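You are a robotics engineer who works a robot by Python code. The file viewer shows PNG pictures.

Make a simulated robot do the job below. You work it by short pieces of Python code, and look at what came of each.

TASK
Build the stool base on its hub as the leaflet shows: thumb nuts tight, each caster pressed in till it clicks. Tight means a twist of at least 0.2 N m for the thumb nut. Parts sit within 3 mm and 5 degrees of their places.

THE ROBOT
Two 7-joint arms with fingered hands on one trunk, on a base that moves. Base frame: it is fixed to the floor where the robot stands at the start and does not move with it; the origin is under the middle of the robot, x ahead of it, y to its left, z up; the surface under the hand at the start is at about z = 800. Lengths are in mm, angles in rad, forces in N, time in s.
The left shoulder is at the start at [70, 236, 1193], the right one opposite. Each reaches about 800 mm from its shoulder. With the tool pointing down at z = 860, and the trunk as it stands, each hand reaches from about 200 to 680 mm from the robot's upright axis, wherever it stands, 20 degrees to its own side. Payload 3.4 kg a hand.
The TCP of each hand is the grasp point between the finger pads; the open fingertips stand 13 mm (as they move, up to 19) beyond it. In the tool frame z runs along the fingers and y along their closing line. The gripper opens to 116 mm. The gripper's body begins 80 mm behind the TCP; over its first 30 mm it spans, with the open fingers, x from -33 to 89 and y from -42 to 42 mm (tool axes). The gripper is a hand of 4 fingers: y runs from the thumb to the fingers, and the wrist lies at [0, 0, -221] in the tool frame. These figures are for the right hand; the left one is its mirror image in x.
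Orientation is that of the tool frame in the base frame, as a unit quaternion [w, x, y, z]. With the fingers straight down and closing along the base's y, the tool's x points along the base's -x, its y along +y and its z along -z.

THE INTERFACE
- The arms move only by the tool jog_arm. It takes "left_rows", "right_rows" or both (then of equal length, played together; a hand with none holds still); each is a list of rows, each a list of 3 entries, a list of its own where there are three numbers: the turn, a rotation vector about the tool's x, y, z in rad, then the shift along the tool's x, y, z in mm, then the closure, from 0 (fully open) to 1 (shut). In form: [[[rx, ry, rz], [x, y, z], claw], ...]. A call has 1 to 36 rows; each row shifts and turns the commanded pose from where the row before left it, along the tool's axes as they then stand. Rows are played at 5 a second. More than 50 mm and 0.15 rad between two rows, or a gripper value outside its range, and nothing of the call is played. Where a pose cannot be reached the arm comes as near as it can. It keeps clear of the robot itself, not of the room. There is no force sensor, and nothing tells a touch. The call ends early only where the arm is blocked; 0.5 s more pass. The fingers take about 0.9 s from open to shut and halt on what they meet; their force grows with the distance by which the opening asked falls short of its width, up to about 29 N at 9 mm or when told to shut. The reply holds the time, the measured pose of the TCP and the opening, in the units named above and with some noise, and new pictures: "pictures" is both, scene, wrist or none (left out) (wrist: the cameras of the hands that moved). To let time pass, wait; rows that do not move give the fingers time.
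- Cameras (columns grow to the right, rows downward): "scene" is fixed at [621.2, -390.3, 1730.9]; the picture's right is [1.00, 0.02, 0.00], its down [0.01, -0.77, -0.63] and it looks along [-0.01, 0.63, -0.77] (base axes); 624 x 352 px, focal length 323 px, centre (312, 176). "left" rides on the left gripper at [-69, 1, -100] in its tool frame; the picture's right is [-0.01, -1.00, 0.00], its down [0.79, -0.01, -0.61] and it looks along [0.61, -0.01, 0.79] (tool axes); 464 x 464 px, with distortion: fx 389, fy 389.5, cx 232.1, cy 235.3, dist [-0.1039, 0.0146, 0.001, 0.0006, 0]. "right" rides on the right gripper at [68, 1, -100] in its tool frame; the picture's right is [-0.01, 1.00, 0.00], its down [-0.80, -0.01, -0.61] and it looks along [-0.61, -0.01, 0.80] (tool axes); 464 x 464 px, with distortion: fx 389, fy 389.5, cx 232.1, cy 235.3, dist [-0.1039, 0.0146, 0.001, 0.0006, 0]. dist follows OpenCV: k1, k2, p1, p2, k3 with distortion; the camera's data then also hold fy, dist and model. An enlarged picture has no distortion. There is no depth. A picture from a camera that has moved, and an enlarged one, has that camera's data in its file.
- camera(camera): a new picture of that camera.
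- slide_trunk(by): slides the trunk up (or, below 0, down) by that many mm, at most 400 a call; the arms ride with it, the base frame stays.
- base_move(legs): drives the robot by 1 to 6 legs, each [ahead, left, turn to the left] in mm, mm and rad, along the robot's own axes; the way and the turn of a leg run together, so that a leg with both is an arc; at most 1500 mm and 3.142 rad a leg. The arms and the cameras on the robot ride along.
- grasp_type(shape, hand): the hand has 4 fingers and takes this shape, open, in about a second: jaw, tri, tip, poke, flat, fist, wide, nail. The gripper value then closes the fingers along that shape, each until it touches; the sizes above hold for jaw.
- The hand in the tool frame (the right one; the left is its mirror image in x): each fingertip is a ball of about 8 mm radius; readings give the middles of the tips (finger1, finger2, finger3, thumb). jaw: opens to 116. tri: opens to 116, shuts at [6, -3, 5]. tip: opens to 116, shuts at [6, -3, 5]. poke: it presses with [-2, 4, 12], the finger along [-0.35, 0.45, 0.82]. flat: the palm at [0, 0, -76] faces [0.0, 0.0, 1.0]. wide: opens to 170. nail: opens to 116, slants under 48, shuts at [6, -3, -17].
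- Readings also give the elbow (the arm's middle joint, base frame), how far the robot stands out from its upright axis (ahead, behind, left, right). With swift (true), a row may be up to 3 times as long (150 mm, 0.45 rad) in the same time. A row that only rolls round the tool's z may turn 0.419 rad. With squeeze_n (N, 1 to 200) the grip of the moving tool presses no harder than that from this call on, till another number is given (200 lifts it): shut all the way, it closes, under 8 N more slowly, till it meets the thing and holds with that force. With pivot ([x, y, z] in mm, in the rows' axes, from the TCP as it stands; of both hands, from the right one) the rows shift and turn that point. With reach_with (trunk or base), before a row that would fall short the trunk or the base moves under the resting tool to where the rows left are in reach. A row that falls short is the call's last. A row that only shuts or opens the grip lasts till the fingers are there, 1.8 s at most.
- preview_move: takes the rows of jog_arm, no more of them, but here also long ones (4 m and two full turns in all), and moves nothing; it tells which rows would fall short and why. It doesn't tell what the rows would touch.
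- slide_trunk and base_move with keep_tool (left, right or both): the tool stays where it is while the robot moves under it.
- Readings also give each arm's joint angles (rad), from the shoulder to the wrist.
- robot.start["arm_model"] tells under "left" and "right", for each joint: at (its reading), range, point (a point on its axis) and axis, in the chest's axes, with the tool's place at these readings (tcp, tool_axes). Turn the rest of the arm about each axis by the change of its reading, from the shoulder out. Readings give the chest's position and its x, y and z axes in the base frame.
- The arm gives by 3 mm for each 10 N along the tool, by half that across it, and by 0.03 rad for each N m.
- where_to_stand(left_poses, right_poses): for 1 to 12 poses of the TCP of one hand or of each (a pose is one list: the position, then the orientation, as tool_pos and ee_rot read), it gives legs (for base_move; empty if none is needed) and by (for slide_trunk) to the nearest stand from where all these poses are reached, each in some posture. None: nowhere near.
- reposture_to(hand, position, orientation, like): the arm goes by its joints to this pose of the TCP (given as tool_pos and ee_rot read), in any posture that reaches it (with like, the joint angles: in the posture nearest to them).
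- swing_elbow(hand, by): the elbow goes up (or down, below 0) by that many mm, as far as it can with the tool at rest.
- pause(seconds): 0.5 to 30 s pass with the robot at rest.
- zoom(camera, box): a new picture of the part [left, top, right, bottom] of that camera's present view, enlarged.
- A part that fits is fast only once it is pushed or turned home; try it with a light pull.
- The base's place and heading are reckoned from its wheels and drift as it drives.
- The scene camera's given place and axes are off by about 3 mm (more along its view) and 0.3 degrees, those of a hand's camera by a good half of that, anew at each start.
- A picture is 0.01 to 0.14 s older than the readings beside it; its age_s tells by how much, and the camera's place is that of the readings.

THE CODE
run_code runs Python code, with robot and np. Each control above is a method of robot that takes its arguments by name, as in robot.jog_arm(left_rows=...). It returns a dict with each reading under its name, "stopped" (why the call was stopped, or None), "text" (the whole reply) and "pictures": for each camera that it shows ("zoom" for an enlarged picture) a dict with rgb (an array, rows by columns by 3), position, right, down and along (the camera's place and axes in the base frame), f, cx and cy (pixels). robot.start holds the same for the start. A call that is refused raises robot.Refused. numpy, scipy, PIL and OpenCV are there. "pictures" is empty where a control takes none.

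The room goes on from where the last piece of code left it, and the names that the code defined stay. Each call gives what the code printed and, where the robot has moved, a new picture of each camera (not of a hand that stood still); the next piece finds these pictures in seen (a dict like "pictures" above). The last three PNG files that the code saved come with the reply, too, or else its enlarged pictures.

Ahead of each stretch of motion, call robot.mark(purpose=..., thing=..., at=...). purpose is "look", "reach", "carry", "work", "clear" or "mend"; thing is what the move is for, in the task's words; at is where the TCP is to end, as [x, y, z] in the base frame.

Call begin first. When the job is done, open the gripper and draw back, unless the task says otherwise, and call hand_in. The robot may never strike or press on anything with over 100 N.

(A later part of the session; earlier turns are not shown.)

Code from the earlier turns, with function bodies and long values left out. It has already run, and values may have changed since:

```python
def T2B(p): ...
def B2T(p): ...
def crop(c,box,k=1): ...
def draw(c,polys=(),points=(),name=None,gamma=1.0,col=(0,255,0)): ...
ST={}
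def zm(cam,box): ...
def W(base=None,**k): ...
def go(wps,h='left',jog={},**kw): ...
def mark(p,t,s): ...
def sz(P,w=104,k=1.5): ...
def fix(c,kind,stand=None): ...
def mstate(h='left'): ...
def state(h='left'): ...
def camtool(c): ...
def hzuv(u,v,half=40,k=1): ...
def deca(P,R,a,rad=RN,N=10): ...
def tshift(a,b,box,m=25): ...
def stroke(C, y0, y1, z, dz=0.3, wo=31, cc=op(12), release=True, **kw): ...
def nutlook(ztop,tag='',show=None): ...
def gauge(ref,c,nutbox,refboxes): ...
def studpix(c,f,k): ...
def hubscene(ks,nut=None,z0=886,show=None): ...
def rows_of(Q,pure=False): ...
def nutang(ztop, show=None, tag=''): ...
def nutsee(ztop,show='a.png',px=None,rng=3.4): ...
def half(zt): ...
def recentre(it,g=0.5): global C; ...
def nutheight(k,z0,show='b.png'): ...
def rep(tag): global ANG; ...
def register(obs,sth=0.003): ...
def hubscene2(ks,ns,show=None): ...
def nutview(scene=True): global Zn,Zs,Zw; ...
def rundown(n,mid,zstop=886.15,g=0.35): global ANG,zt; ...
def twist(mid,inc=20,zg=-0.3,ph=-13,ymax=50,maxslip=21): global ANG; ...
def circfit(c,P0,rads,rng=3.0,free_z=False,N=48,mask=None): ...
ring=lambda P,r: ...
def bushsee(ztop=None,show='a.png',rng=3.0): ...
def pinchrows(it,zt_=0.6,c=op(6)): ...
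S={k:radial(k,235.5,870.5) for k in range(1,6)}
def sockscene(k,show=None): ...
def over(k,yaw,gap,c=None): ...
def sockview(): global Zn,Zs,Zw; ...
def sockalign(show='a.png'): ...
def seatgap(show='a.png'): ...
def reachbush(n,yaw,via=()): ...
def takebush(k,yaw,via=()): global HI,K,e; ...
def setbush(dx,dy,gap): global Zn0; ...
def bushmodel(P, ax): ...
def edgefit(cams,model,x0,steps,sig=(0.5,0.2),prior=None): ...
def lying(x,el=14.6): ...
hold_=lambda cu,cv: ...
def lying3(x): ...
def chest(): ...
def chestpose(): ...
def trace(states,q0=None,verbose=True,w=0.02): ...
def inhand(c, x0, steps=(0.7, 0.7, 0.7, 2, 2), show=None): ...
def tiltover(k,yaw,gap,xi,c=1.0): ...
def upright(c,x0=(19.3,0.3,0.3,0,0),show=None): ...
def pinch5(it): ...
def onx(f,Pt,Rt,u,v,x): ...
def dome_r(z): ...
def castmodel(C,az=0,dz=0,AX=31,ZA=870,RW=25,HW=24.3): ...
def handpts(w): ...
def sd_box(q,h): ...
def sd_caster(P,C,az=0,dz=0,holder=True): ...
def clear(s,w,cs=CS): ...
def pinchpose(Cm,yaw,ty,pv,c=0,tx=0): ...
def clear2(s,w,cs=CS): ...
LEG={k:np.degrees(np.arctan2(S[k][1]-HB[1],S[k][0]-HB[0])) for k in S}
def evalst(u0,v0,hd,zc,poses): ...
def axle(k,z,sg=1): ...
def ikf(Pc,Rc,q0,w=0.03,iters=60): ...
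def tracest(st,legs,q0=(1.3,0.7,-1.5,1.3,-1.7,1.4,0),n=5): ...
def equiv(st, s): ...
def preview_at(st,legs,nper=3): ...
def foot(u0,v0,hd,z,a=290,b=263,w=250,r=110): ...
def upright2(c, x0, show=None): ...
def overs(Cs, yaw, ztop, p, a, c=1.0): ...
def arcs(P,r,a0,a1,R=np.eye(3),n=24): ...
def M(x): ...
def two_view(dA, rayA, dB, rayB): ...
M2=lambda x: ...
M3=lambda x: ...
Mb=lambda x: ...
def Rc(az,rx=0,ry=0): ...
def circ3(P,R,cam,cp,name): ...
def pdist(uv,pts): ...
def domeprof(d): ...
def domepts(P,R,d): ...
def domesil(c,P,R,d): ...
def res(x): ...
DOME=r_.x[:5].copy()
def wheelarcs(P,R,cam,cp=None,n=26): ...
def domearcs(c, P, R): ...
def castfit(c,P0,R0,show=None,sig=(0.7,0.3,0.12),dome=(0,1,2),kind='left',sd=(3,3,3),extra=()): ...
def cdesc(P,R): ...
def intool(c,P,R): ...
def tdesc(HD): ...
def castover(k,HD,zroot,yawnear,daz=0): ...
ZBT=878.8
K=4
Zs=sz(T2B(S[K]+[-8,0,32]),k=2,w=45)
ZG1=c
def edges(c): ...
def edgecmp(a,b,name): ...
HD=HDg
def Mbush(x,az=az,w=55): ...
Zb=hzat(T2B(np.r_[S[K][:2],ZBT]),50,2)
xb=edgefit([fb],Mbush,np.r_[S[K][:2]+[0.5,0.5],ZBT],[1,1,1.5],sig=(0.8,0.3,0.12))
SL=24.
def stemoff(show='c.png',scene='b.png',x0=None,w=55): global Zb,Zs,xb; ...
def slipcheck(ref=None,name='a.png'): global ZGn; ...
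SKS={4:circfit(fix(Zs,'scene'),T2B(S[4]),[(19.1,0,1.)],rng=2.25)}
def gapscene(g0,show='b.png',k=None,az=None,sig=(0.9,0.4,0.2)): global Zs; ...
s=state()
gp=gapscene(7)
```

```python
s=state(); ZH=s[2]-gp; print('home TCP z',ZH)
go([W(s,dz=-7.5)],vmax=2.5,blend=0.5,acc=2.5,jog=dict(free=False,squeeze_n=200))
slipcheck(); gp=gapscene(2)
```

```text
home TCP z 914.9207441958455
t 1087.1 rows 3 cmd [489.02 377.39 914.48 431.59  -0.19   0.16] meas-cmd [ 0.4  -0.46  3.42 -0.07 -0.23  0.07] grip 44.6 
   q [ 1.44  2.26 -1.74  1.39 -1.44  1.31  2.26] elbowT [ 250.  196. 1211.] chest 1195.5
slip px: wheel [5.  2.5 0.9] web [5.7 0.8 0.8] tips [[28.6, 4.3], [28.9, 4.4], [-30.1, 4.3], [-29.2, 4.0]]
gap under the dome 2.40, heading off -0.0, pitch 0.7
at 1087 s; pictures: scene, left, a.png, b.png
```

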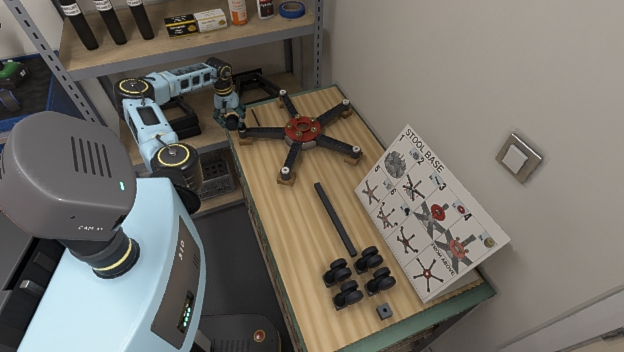

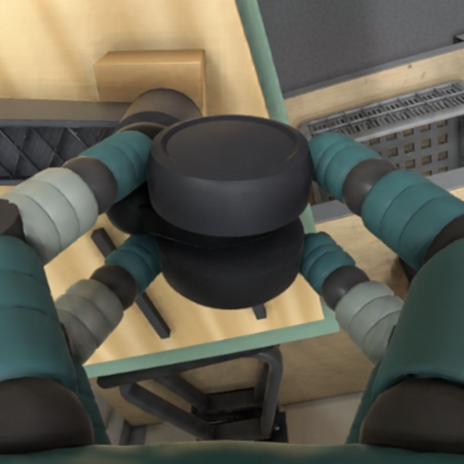

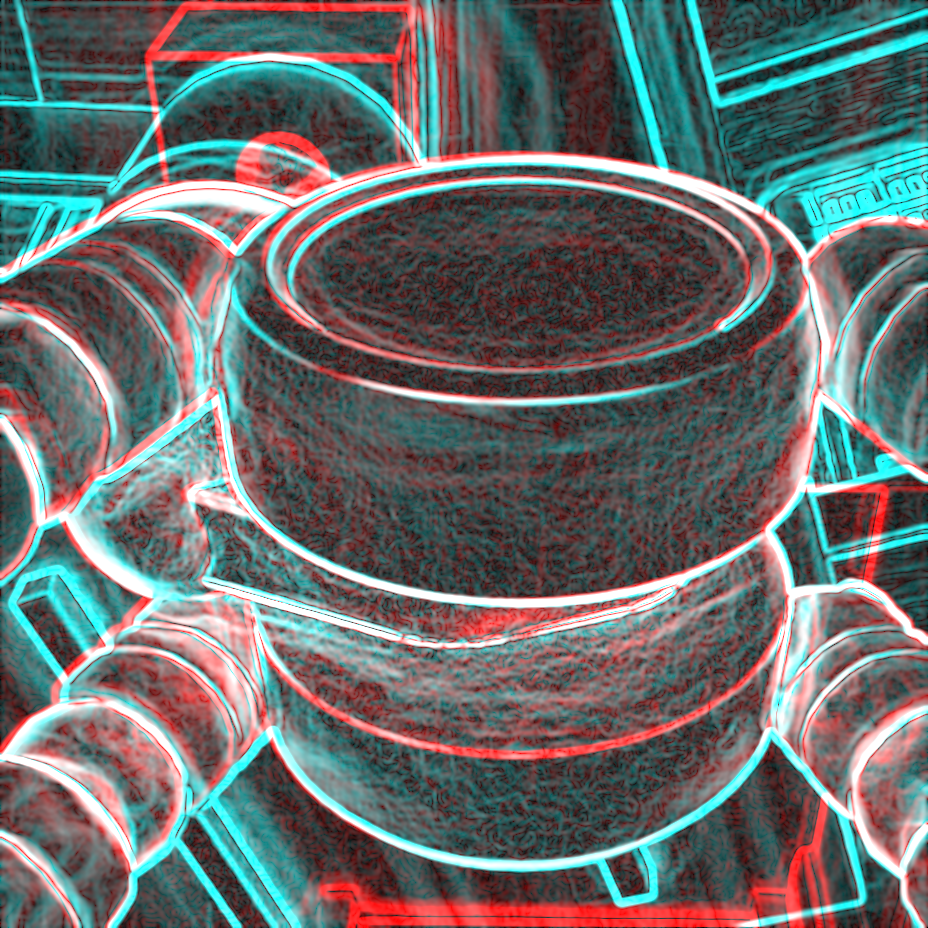

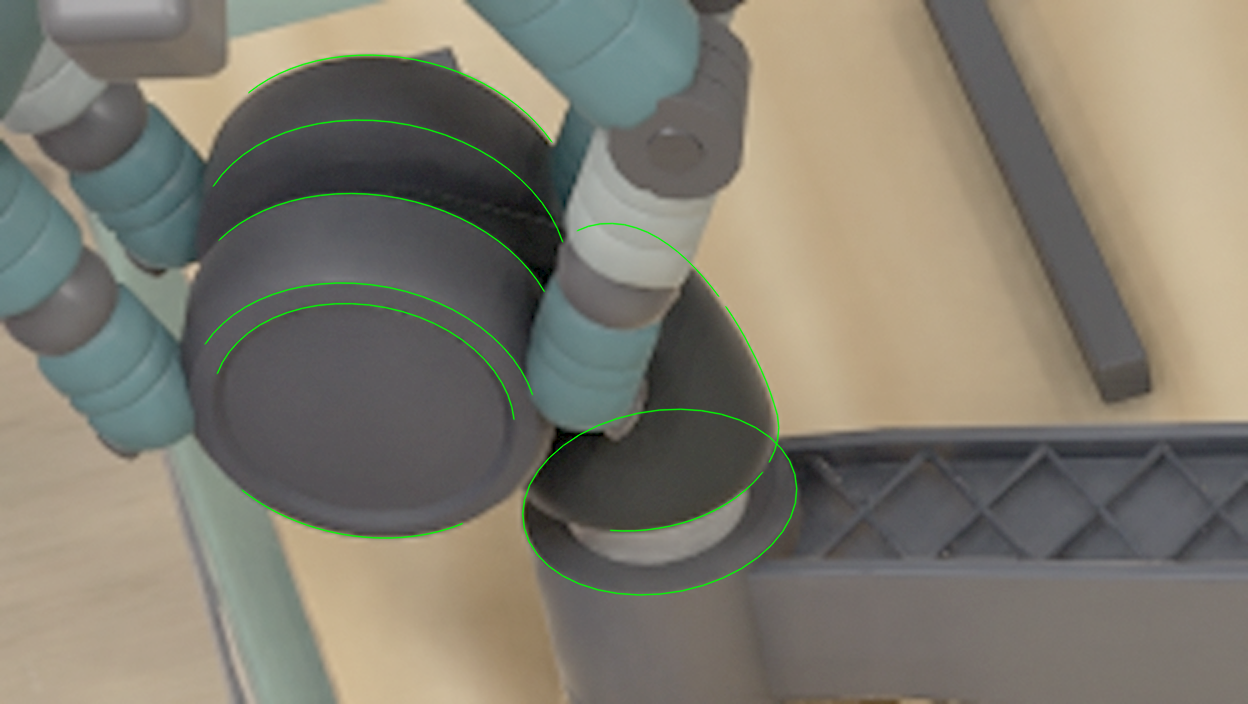

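```python
s=state(); go([W(s,dz=-4)],vmax=2,blend=0.5,acc=2,jog=dict(free=False))
slipcheck(); gp=gapscene(1.2); print('force about %.0f N'%((ZH+gp-state()[2])/0.3))
```

```text
t 1087.8 rows 2 cmd [489.04 377.39 910.48 431.59  -0.19   0.16] meas-cmd [ 0.28 -0.97  7.12  0.01 -0.23  0.23] grip 44.6 
   q [ 1.44  2.26 -1.75  1.38 -1.44  1.31  2.26] elbowT [ 251.  197. 1208.] chest 1195.6
slip px: wheel [4.6 4.3 0.9] web [4.7 2.9 0.8] tips [[28.6, 4.3], [28.9, 4.4], [-30.1, 4.3], [-29.2, 4.0]]
gap under the dome 2.20, heading off 0.3, pitch 0.1
force about 22 N
at 1088 s; pictures: scene, a.png, b.png
```

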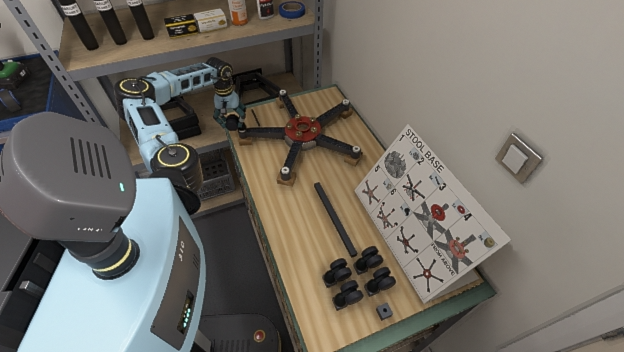

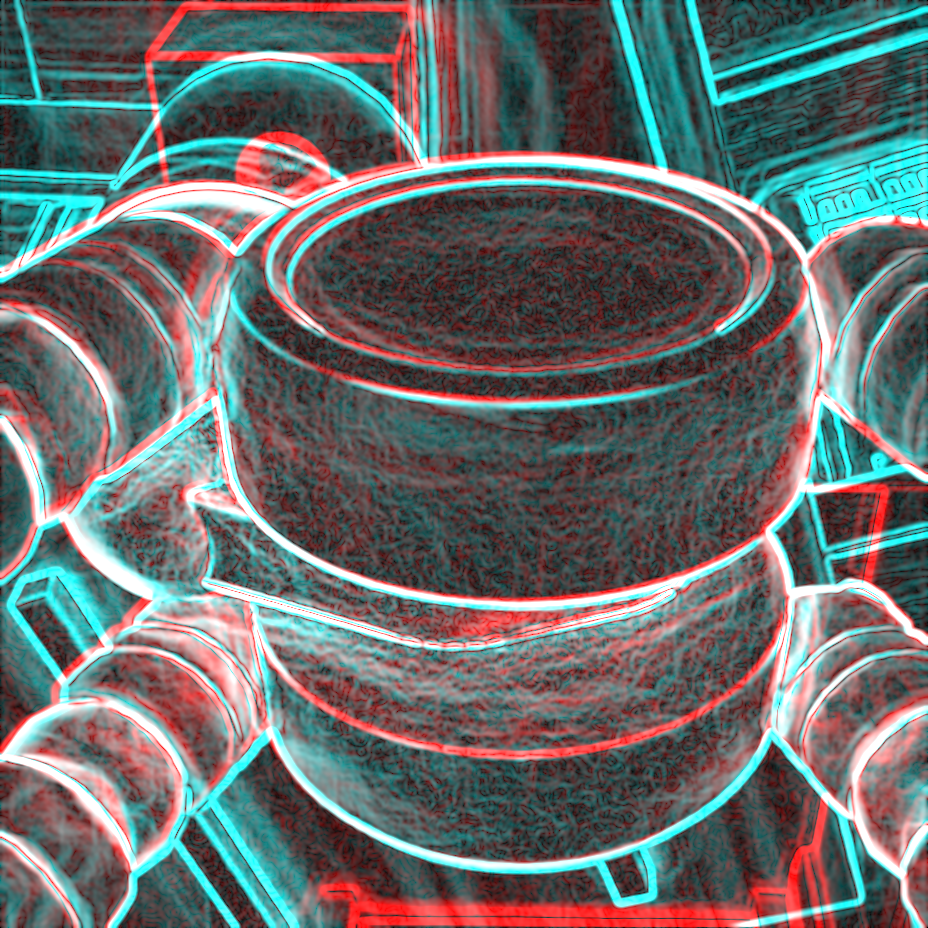

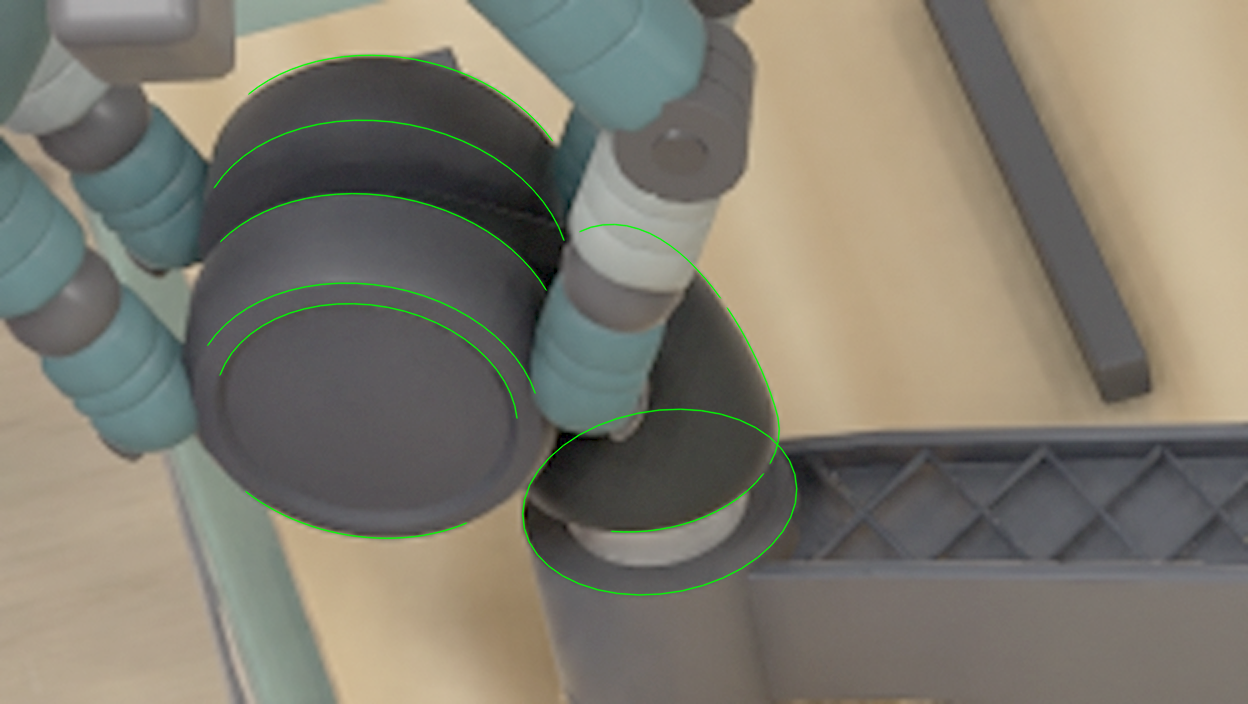

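```python
s=state(); go([W(s,dz=-4)],vmax=2,blend=0.5,acc=2,jog=dict(free=False))
slipcheck(); gp=gapscene(1.2); print('force about %.0f N'%((ZH+gp-state()[2])/0.3))
```

```text
t 1088.4 rows 2 cmd [489.05 377.4  906.48 431.59  -0.19   0.16] meas-cmd [ 0.89 -0.26 10.22  0.18 -0.16  0.31] grip 44.6 
   q [ 1.44  2.26 -1.75  1.38 -1.43  1.3   2.26] elbowT [ 251.  197. 1208.] chest 1195.9
slip px: wheel [2.1 7.1 0.8] web [0.6 6.3 0.8] tips [[30.0, 4.7], [28.9, 4.4], [-28.9, 3.7], [-29.4, 4.0]]
gap under the dome 1.82, heading off 0.4, pitch 0.3
force about 34 N
at 1088 s; pictures: scene, a.png, b.png
```

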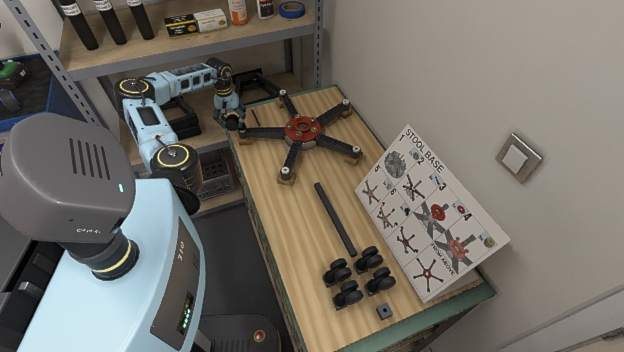

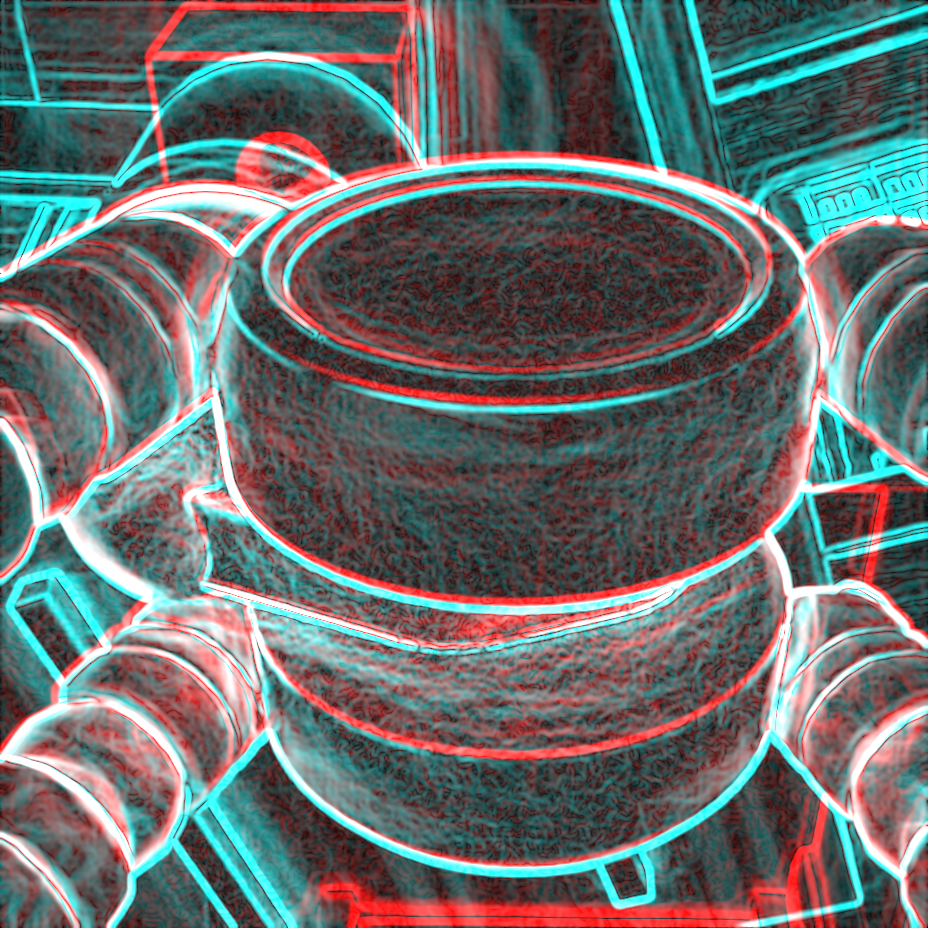

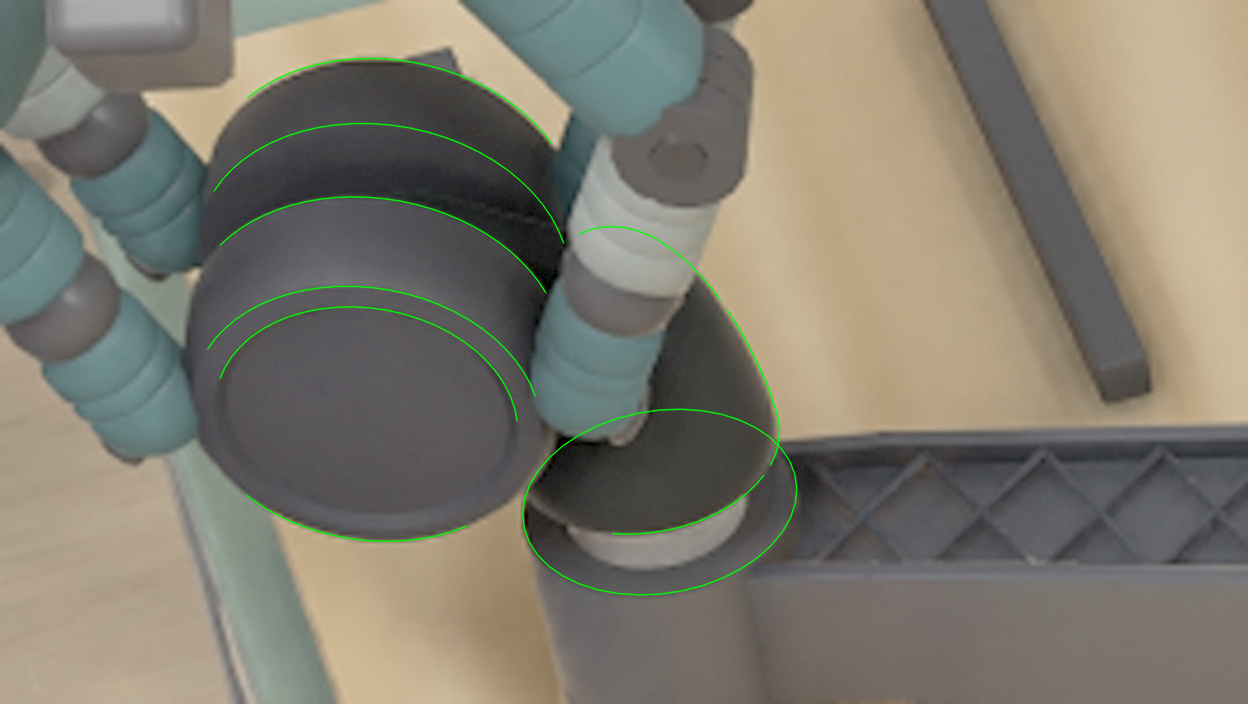

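```python
cl=zm('scene',[440,190,474,226]); draw(crop(cl,(0,0,cl['rgb'].shape[1],cl['rgb'].shape[0]),2),name='a.png',gamma=0.6); print(cl['rgb'].shape)
cl=zm('scene',[400,205,440,232]); draw(crop(cl,(0,0,cl['rgb'].shape[1],cl['rgb'].shape[0]),2),name='b.png',gamma=0.6)
Zq=sz(T2B(S[4]+[0,0,10]),k=2,w=20); draw(Zq,name='c.png',gamma=0.55)
```

```text
(352, 624, 3)
at 1088 s; pictures: a.png, b.png, c.png
```

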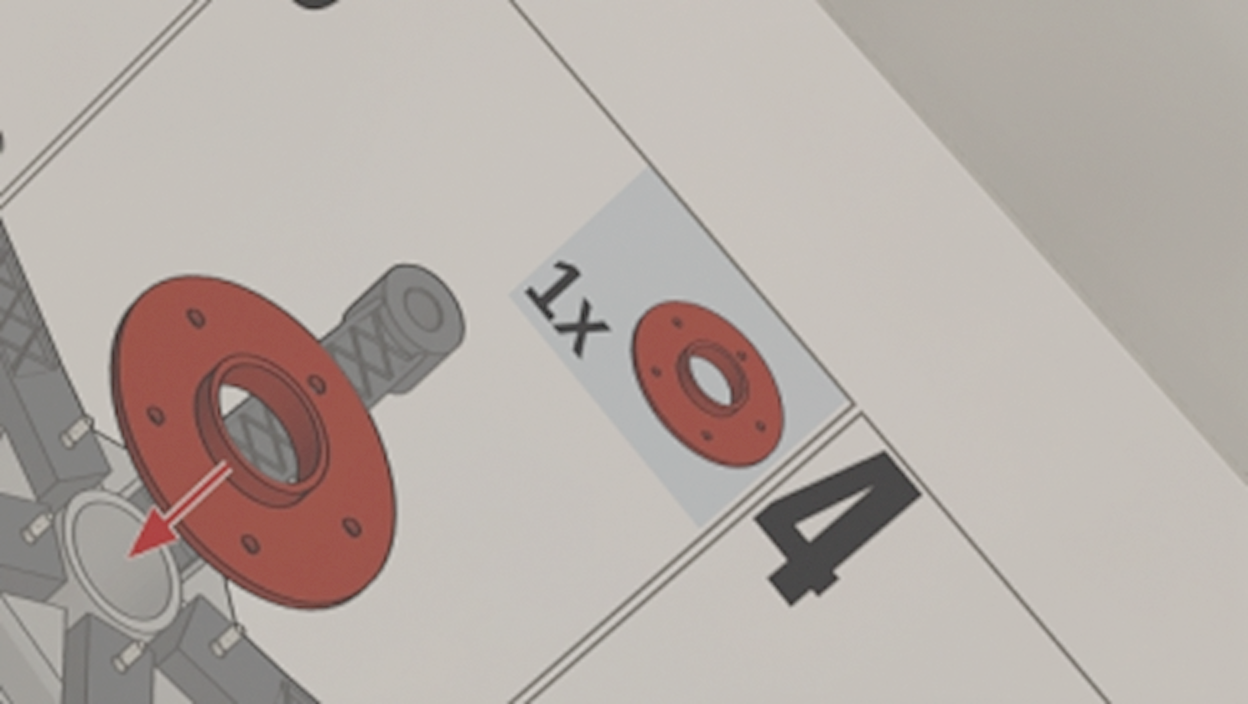

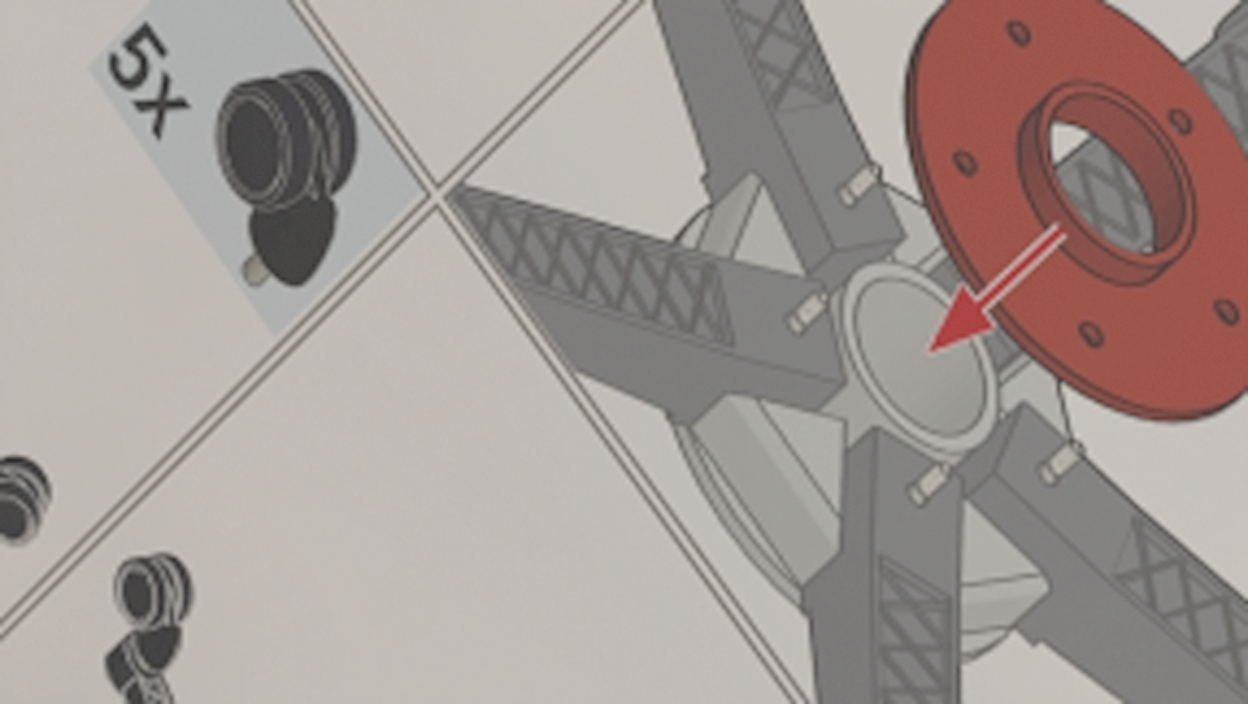

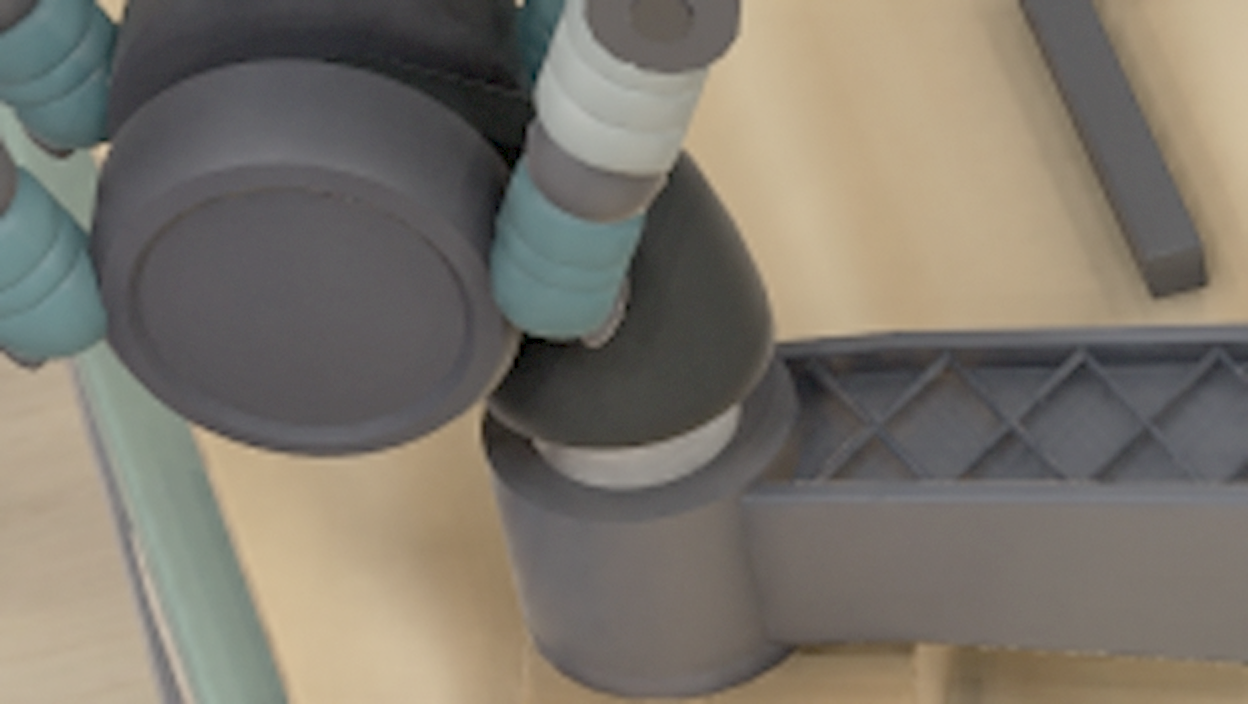

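```python
s=state(); go([W(s,dz=-4.3)],vmax=2.2,blend=0.5,acc=2.2,jog=dict(free=False))
slipcheck(); gp=gapscene(0.8); print('force about %.0f N'%((mstate()[2]-state()[2])/0.3))
```

```text
t 1089.1 rows 2 cmd [489.07 377.41 902.18 431.59  -0.19   0.16] meas-cmd [ 0.4  -0.61 14.12  0.17 -0.56  0.38] grip 44.8 
   q [ 1.45  2.26 -1.76  1.38 -1.43  1.29  2.26] elbowT [ 253.  196. 1208.] chest 1196.0
slip px: wheel [-3.7  8.9  0.7] web [-6.8  9.1  0.8] tips [[30.0, 4.7], [30.3, 3.7], [-28.9, 3.7], [-27.4, 3.3]]
gap under the dome 1.41, heading off 0.4, pitch 0.4
force about 47 N
at 1089 s; pictures: scene, a.png, b.png
```

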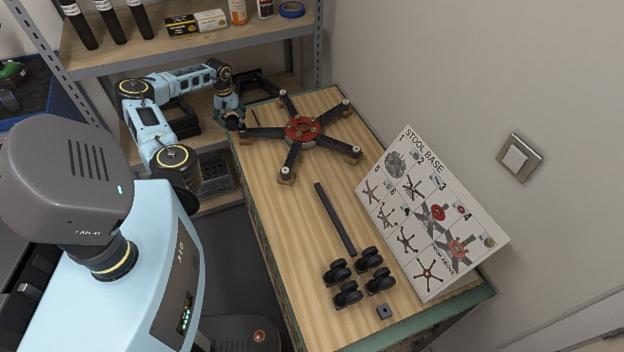

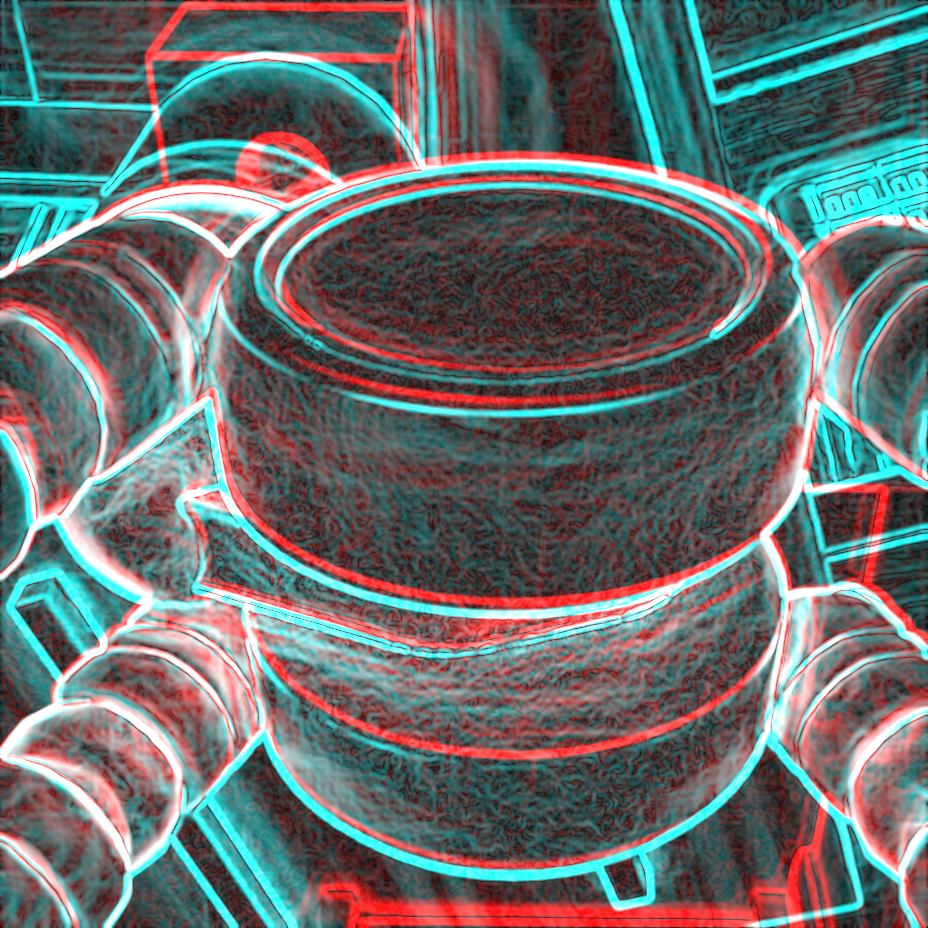

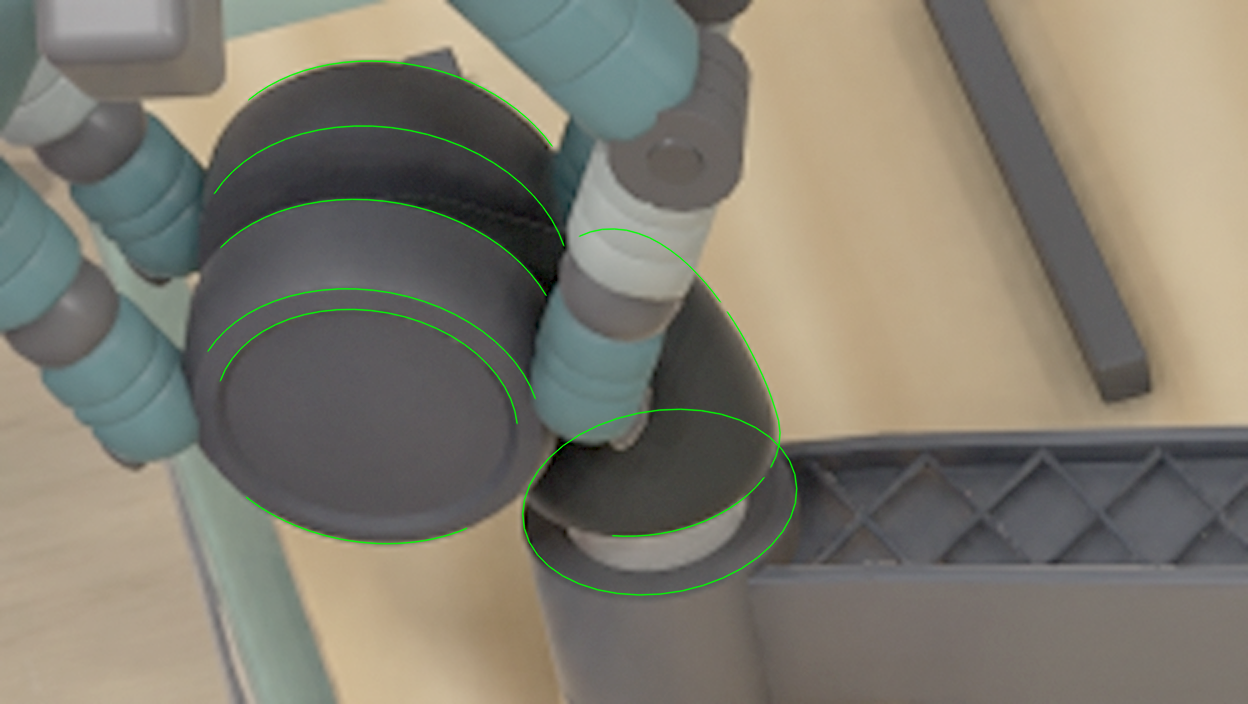

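```python
ZP=Zs; s=state(); zn=mstate()[2]+0.9; print('neutral',zn)
go([W(s,z=zn+3.0)],vmax=4,blend=0.5,acc=4,jog=dict(free=False))
slipcheck(); gp=gapscene(3.5); edgecmp(ZP,Zs,'c.png')
```

```text
neutral 917.1999999999999
t 1090.6 rows 5 cmd [489.09 377.35 920.18 431.59  -0.19   0.16] meas-cmd [-0.26 -1.04 -1.48  0.18  0.02 -0.  ] grip 44.8 
   q [ 1.43  2.27 -1.74  1.4  -1.42  1.31  2.27] elbowT [ 251.  196. 1213.] chest 1196.1
slip px: wheel [-4.4  0.2  0.8] web [-4.4 -0.6  0.8] tips [[30.0, 4.7], [30.3, 3.7], [-28.9, 3.7], [-27.4, 3.3]]
gap under the dome 1.60, heading off 0.5, pitch -0.0
at 1091 s; pictures: scene, right, a.png, b.png, c.png
```

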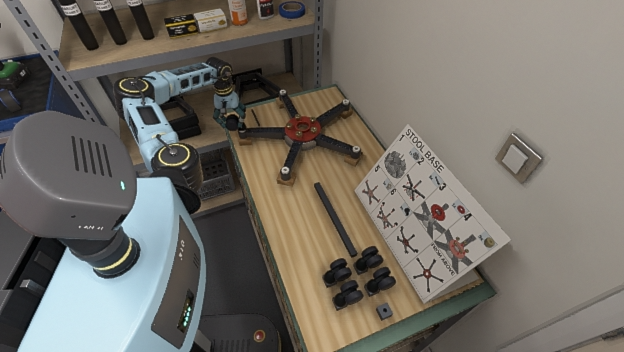

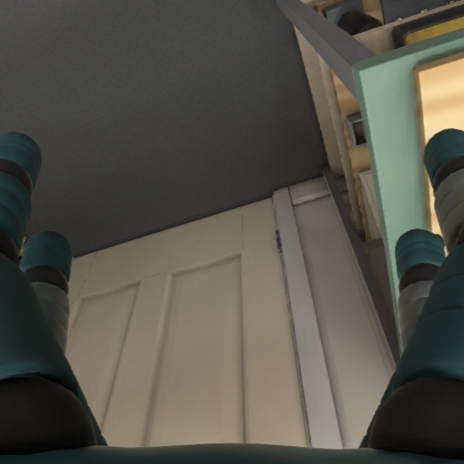

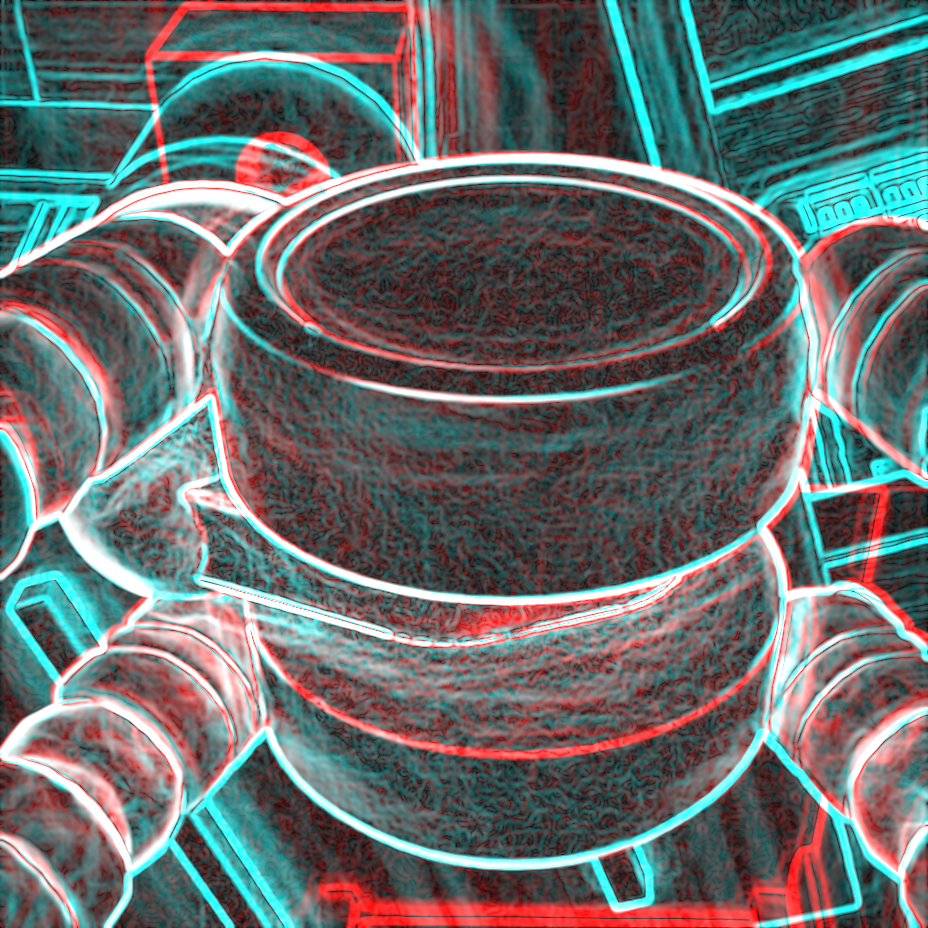

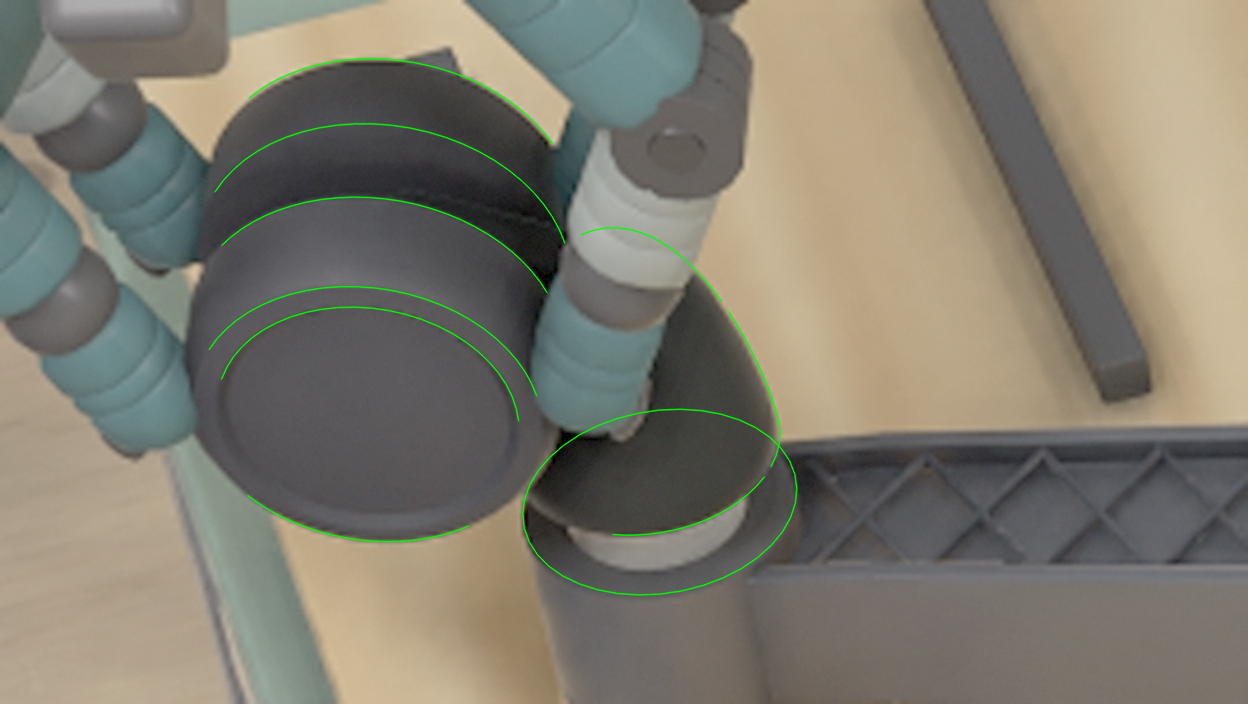

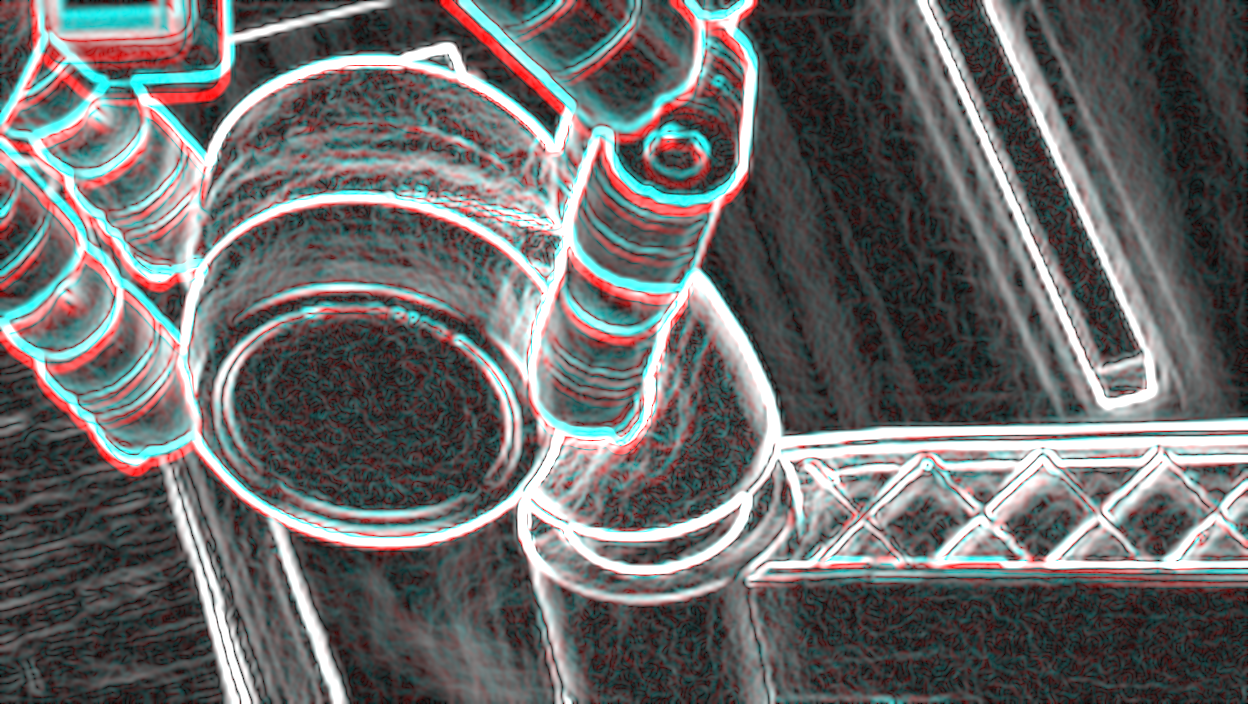

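```python
ZP=Zs; s=state()
go([W(s,dz=3.0)],vmax=3,blend=0.5,acc=3,jog=dict(free=False))
slipcheck(); gp=gapscene(3.0); edgecmp(ZP,Zs,'c.png')
```

```text
t 1091.1 rows 1 cmd [489.08 377.34 923.18 431.59  -0.19   0.16] meas-cmd [-0.76 -1.48 -4.28  0.02 -0.14 -0.01] grip 44.7 
   q [ 1.42  2.27 -1.73  1.4  -1.42  1.31  2.27] elbowT [ 250.  196. 1214.] chest 1194.8
slip px: wheel [-3.8 -0.3  0.8] web [-3.9 -1.9  0.8] tips [[30.0, 4.7], [30.3, 3.7], [-28.9, 3.7], [-27.4, 3.3]]
gap under the dome 2.77, heading off 0.6, pitch -0.4
at 1091 s; pictures: scene, a.png, b.png, c.png
```

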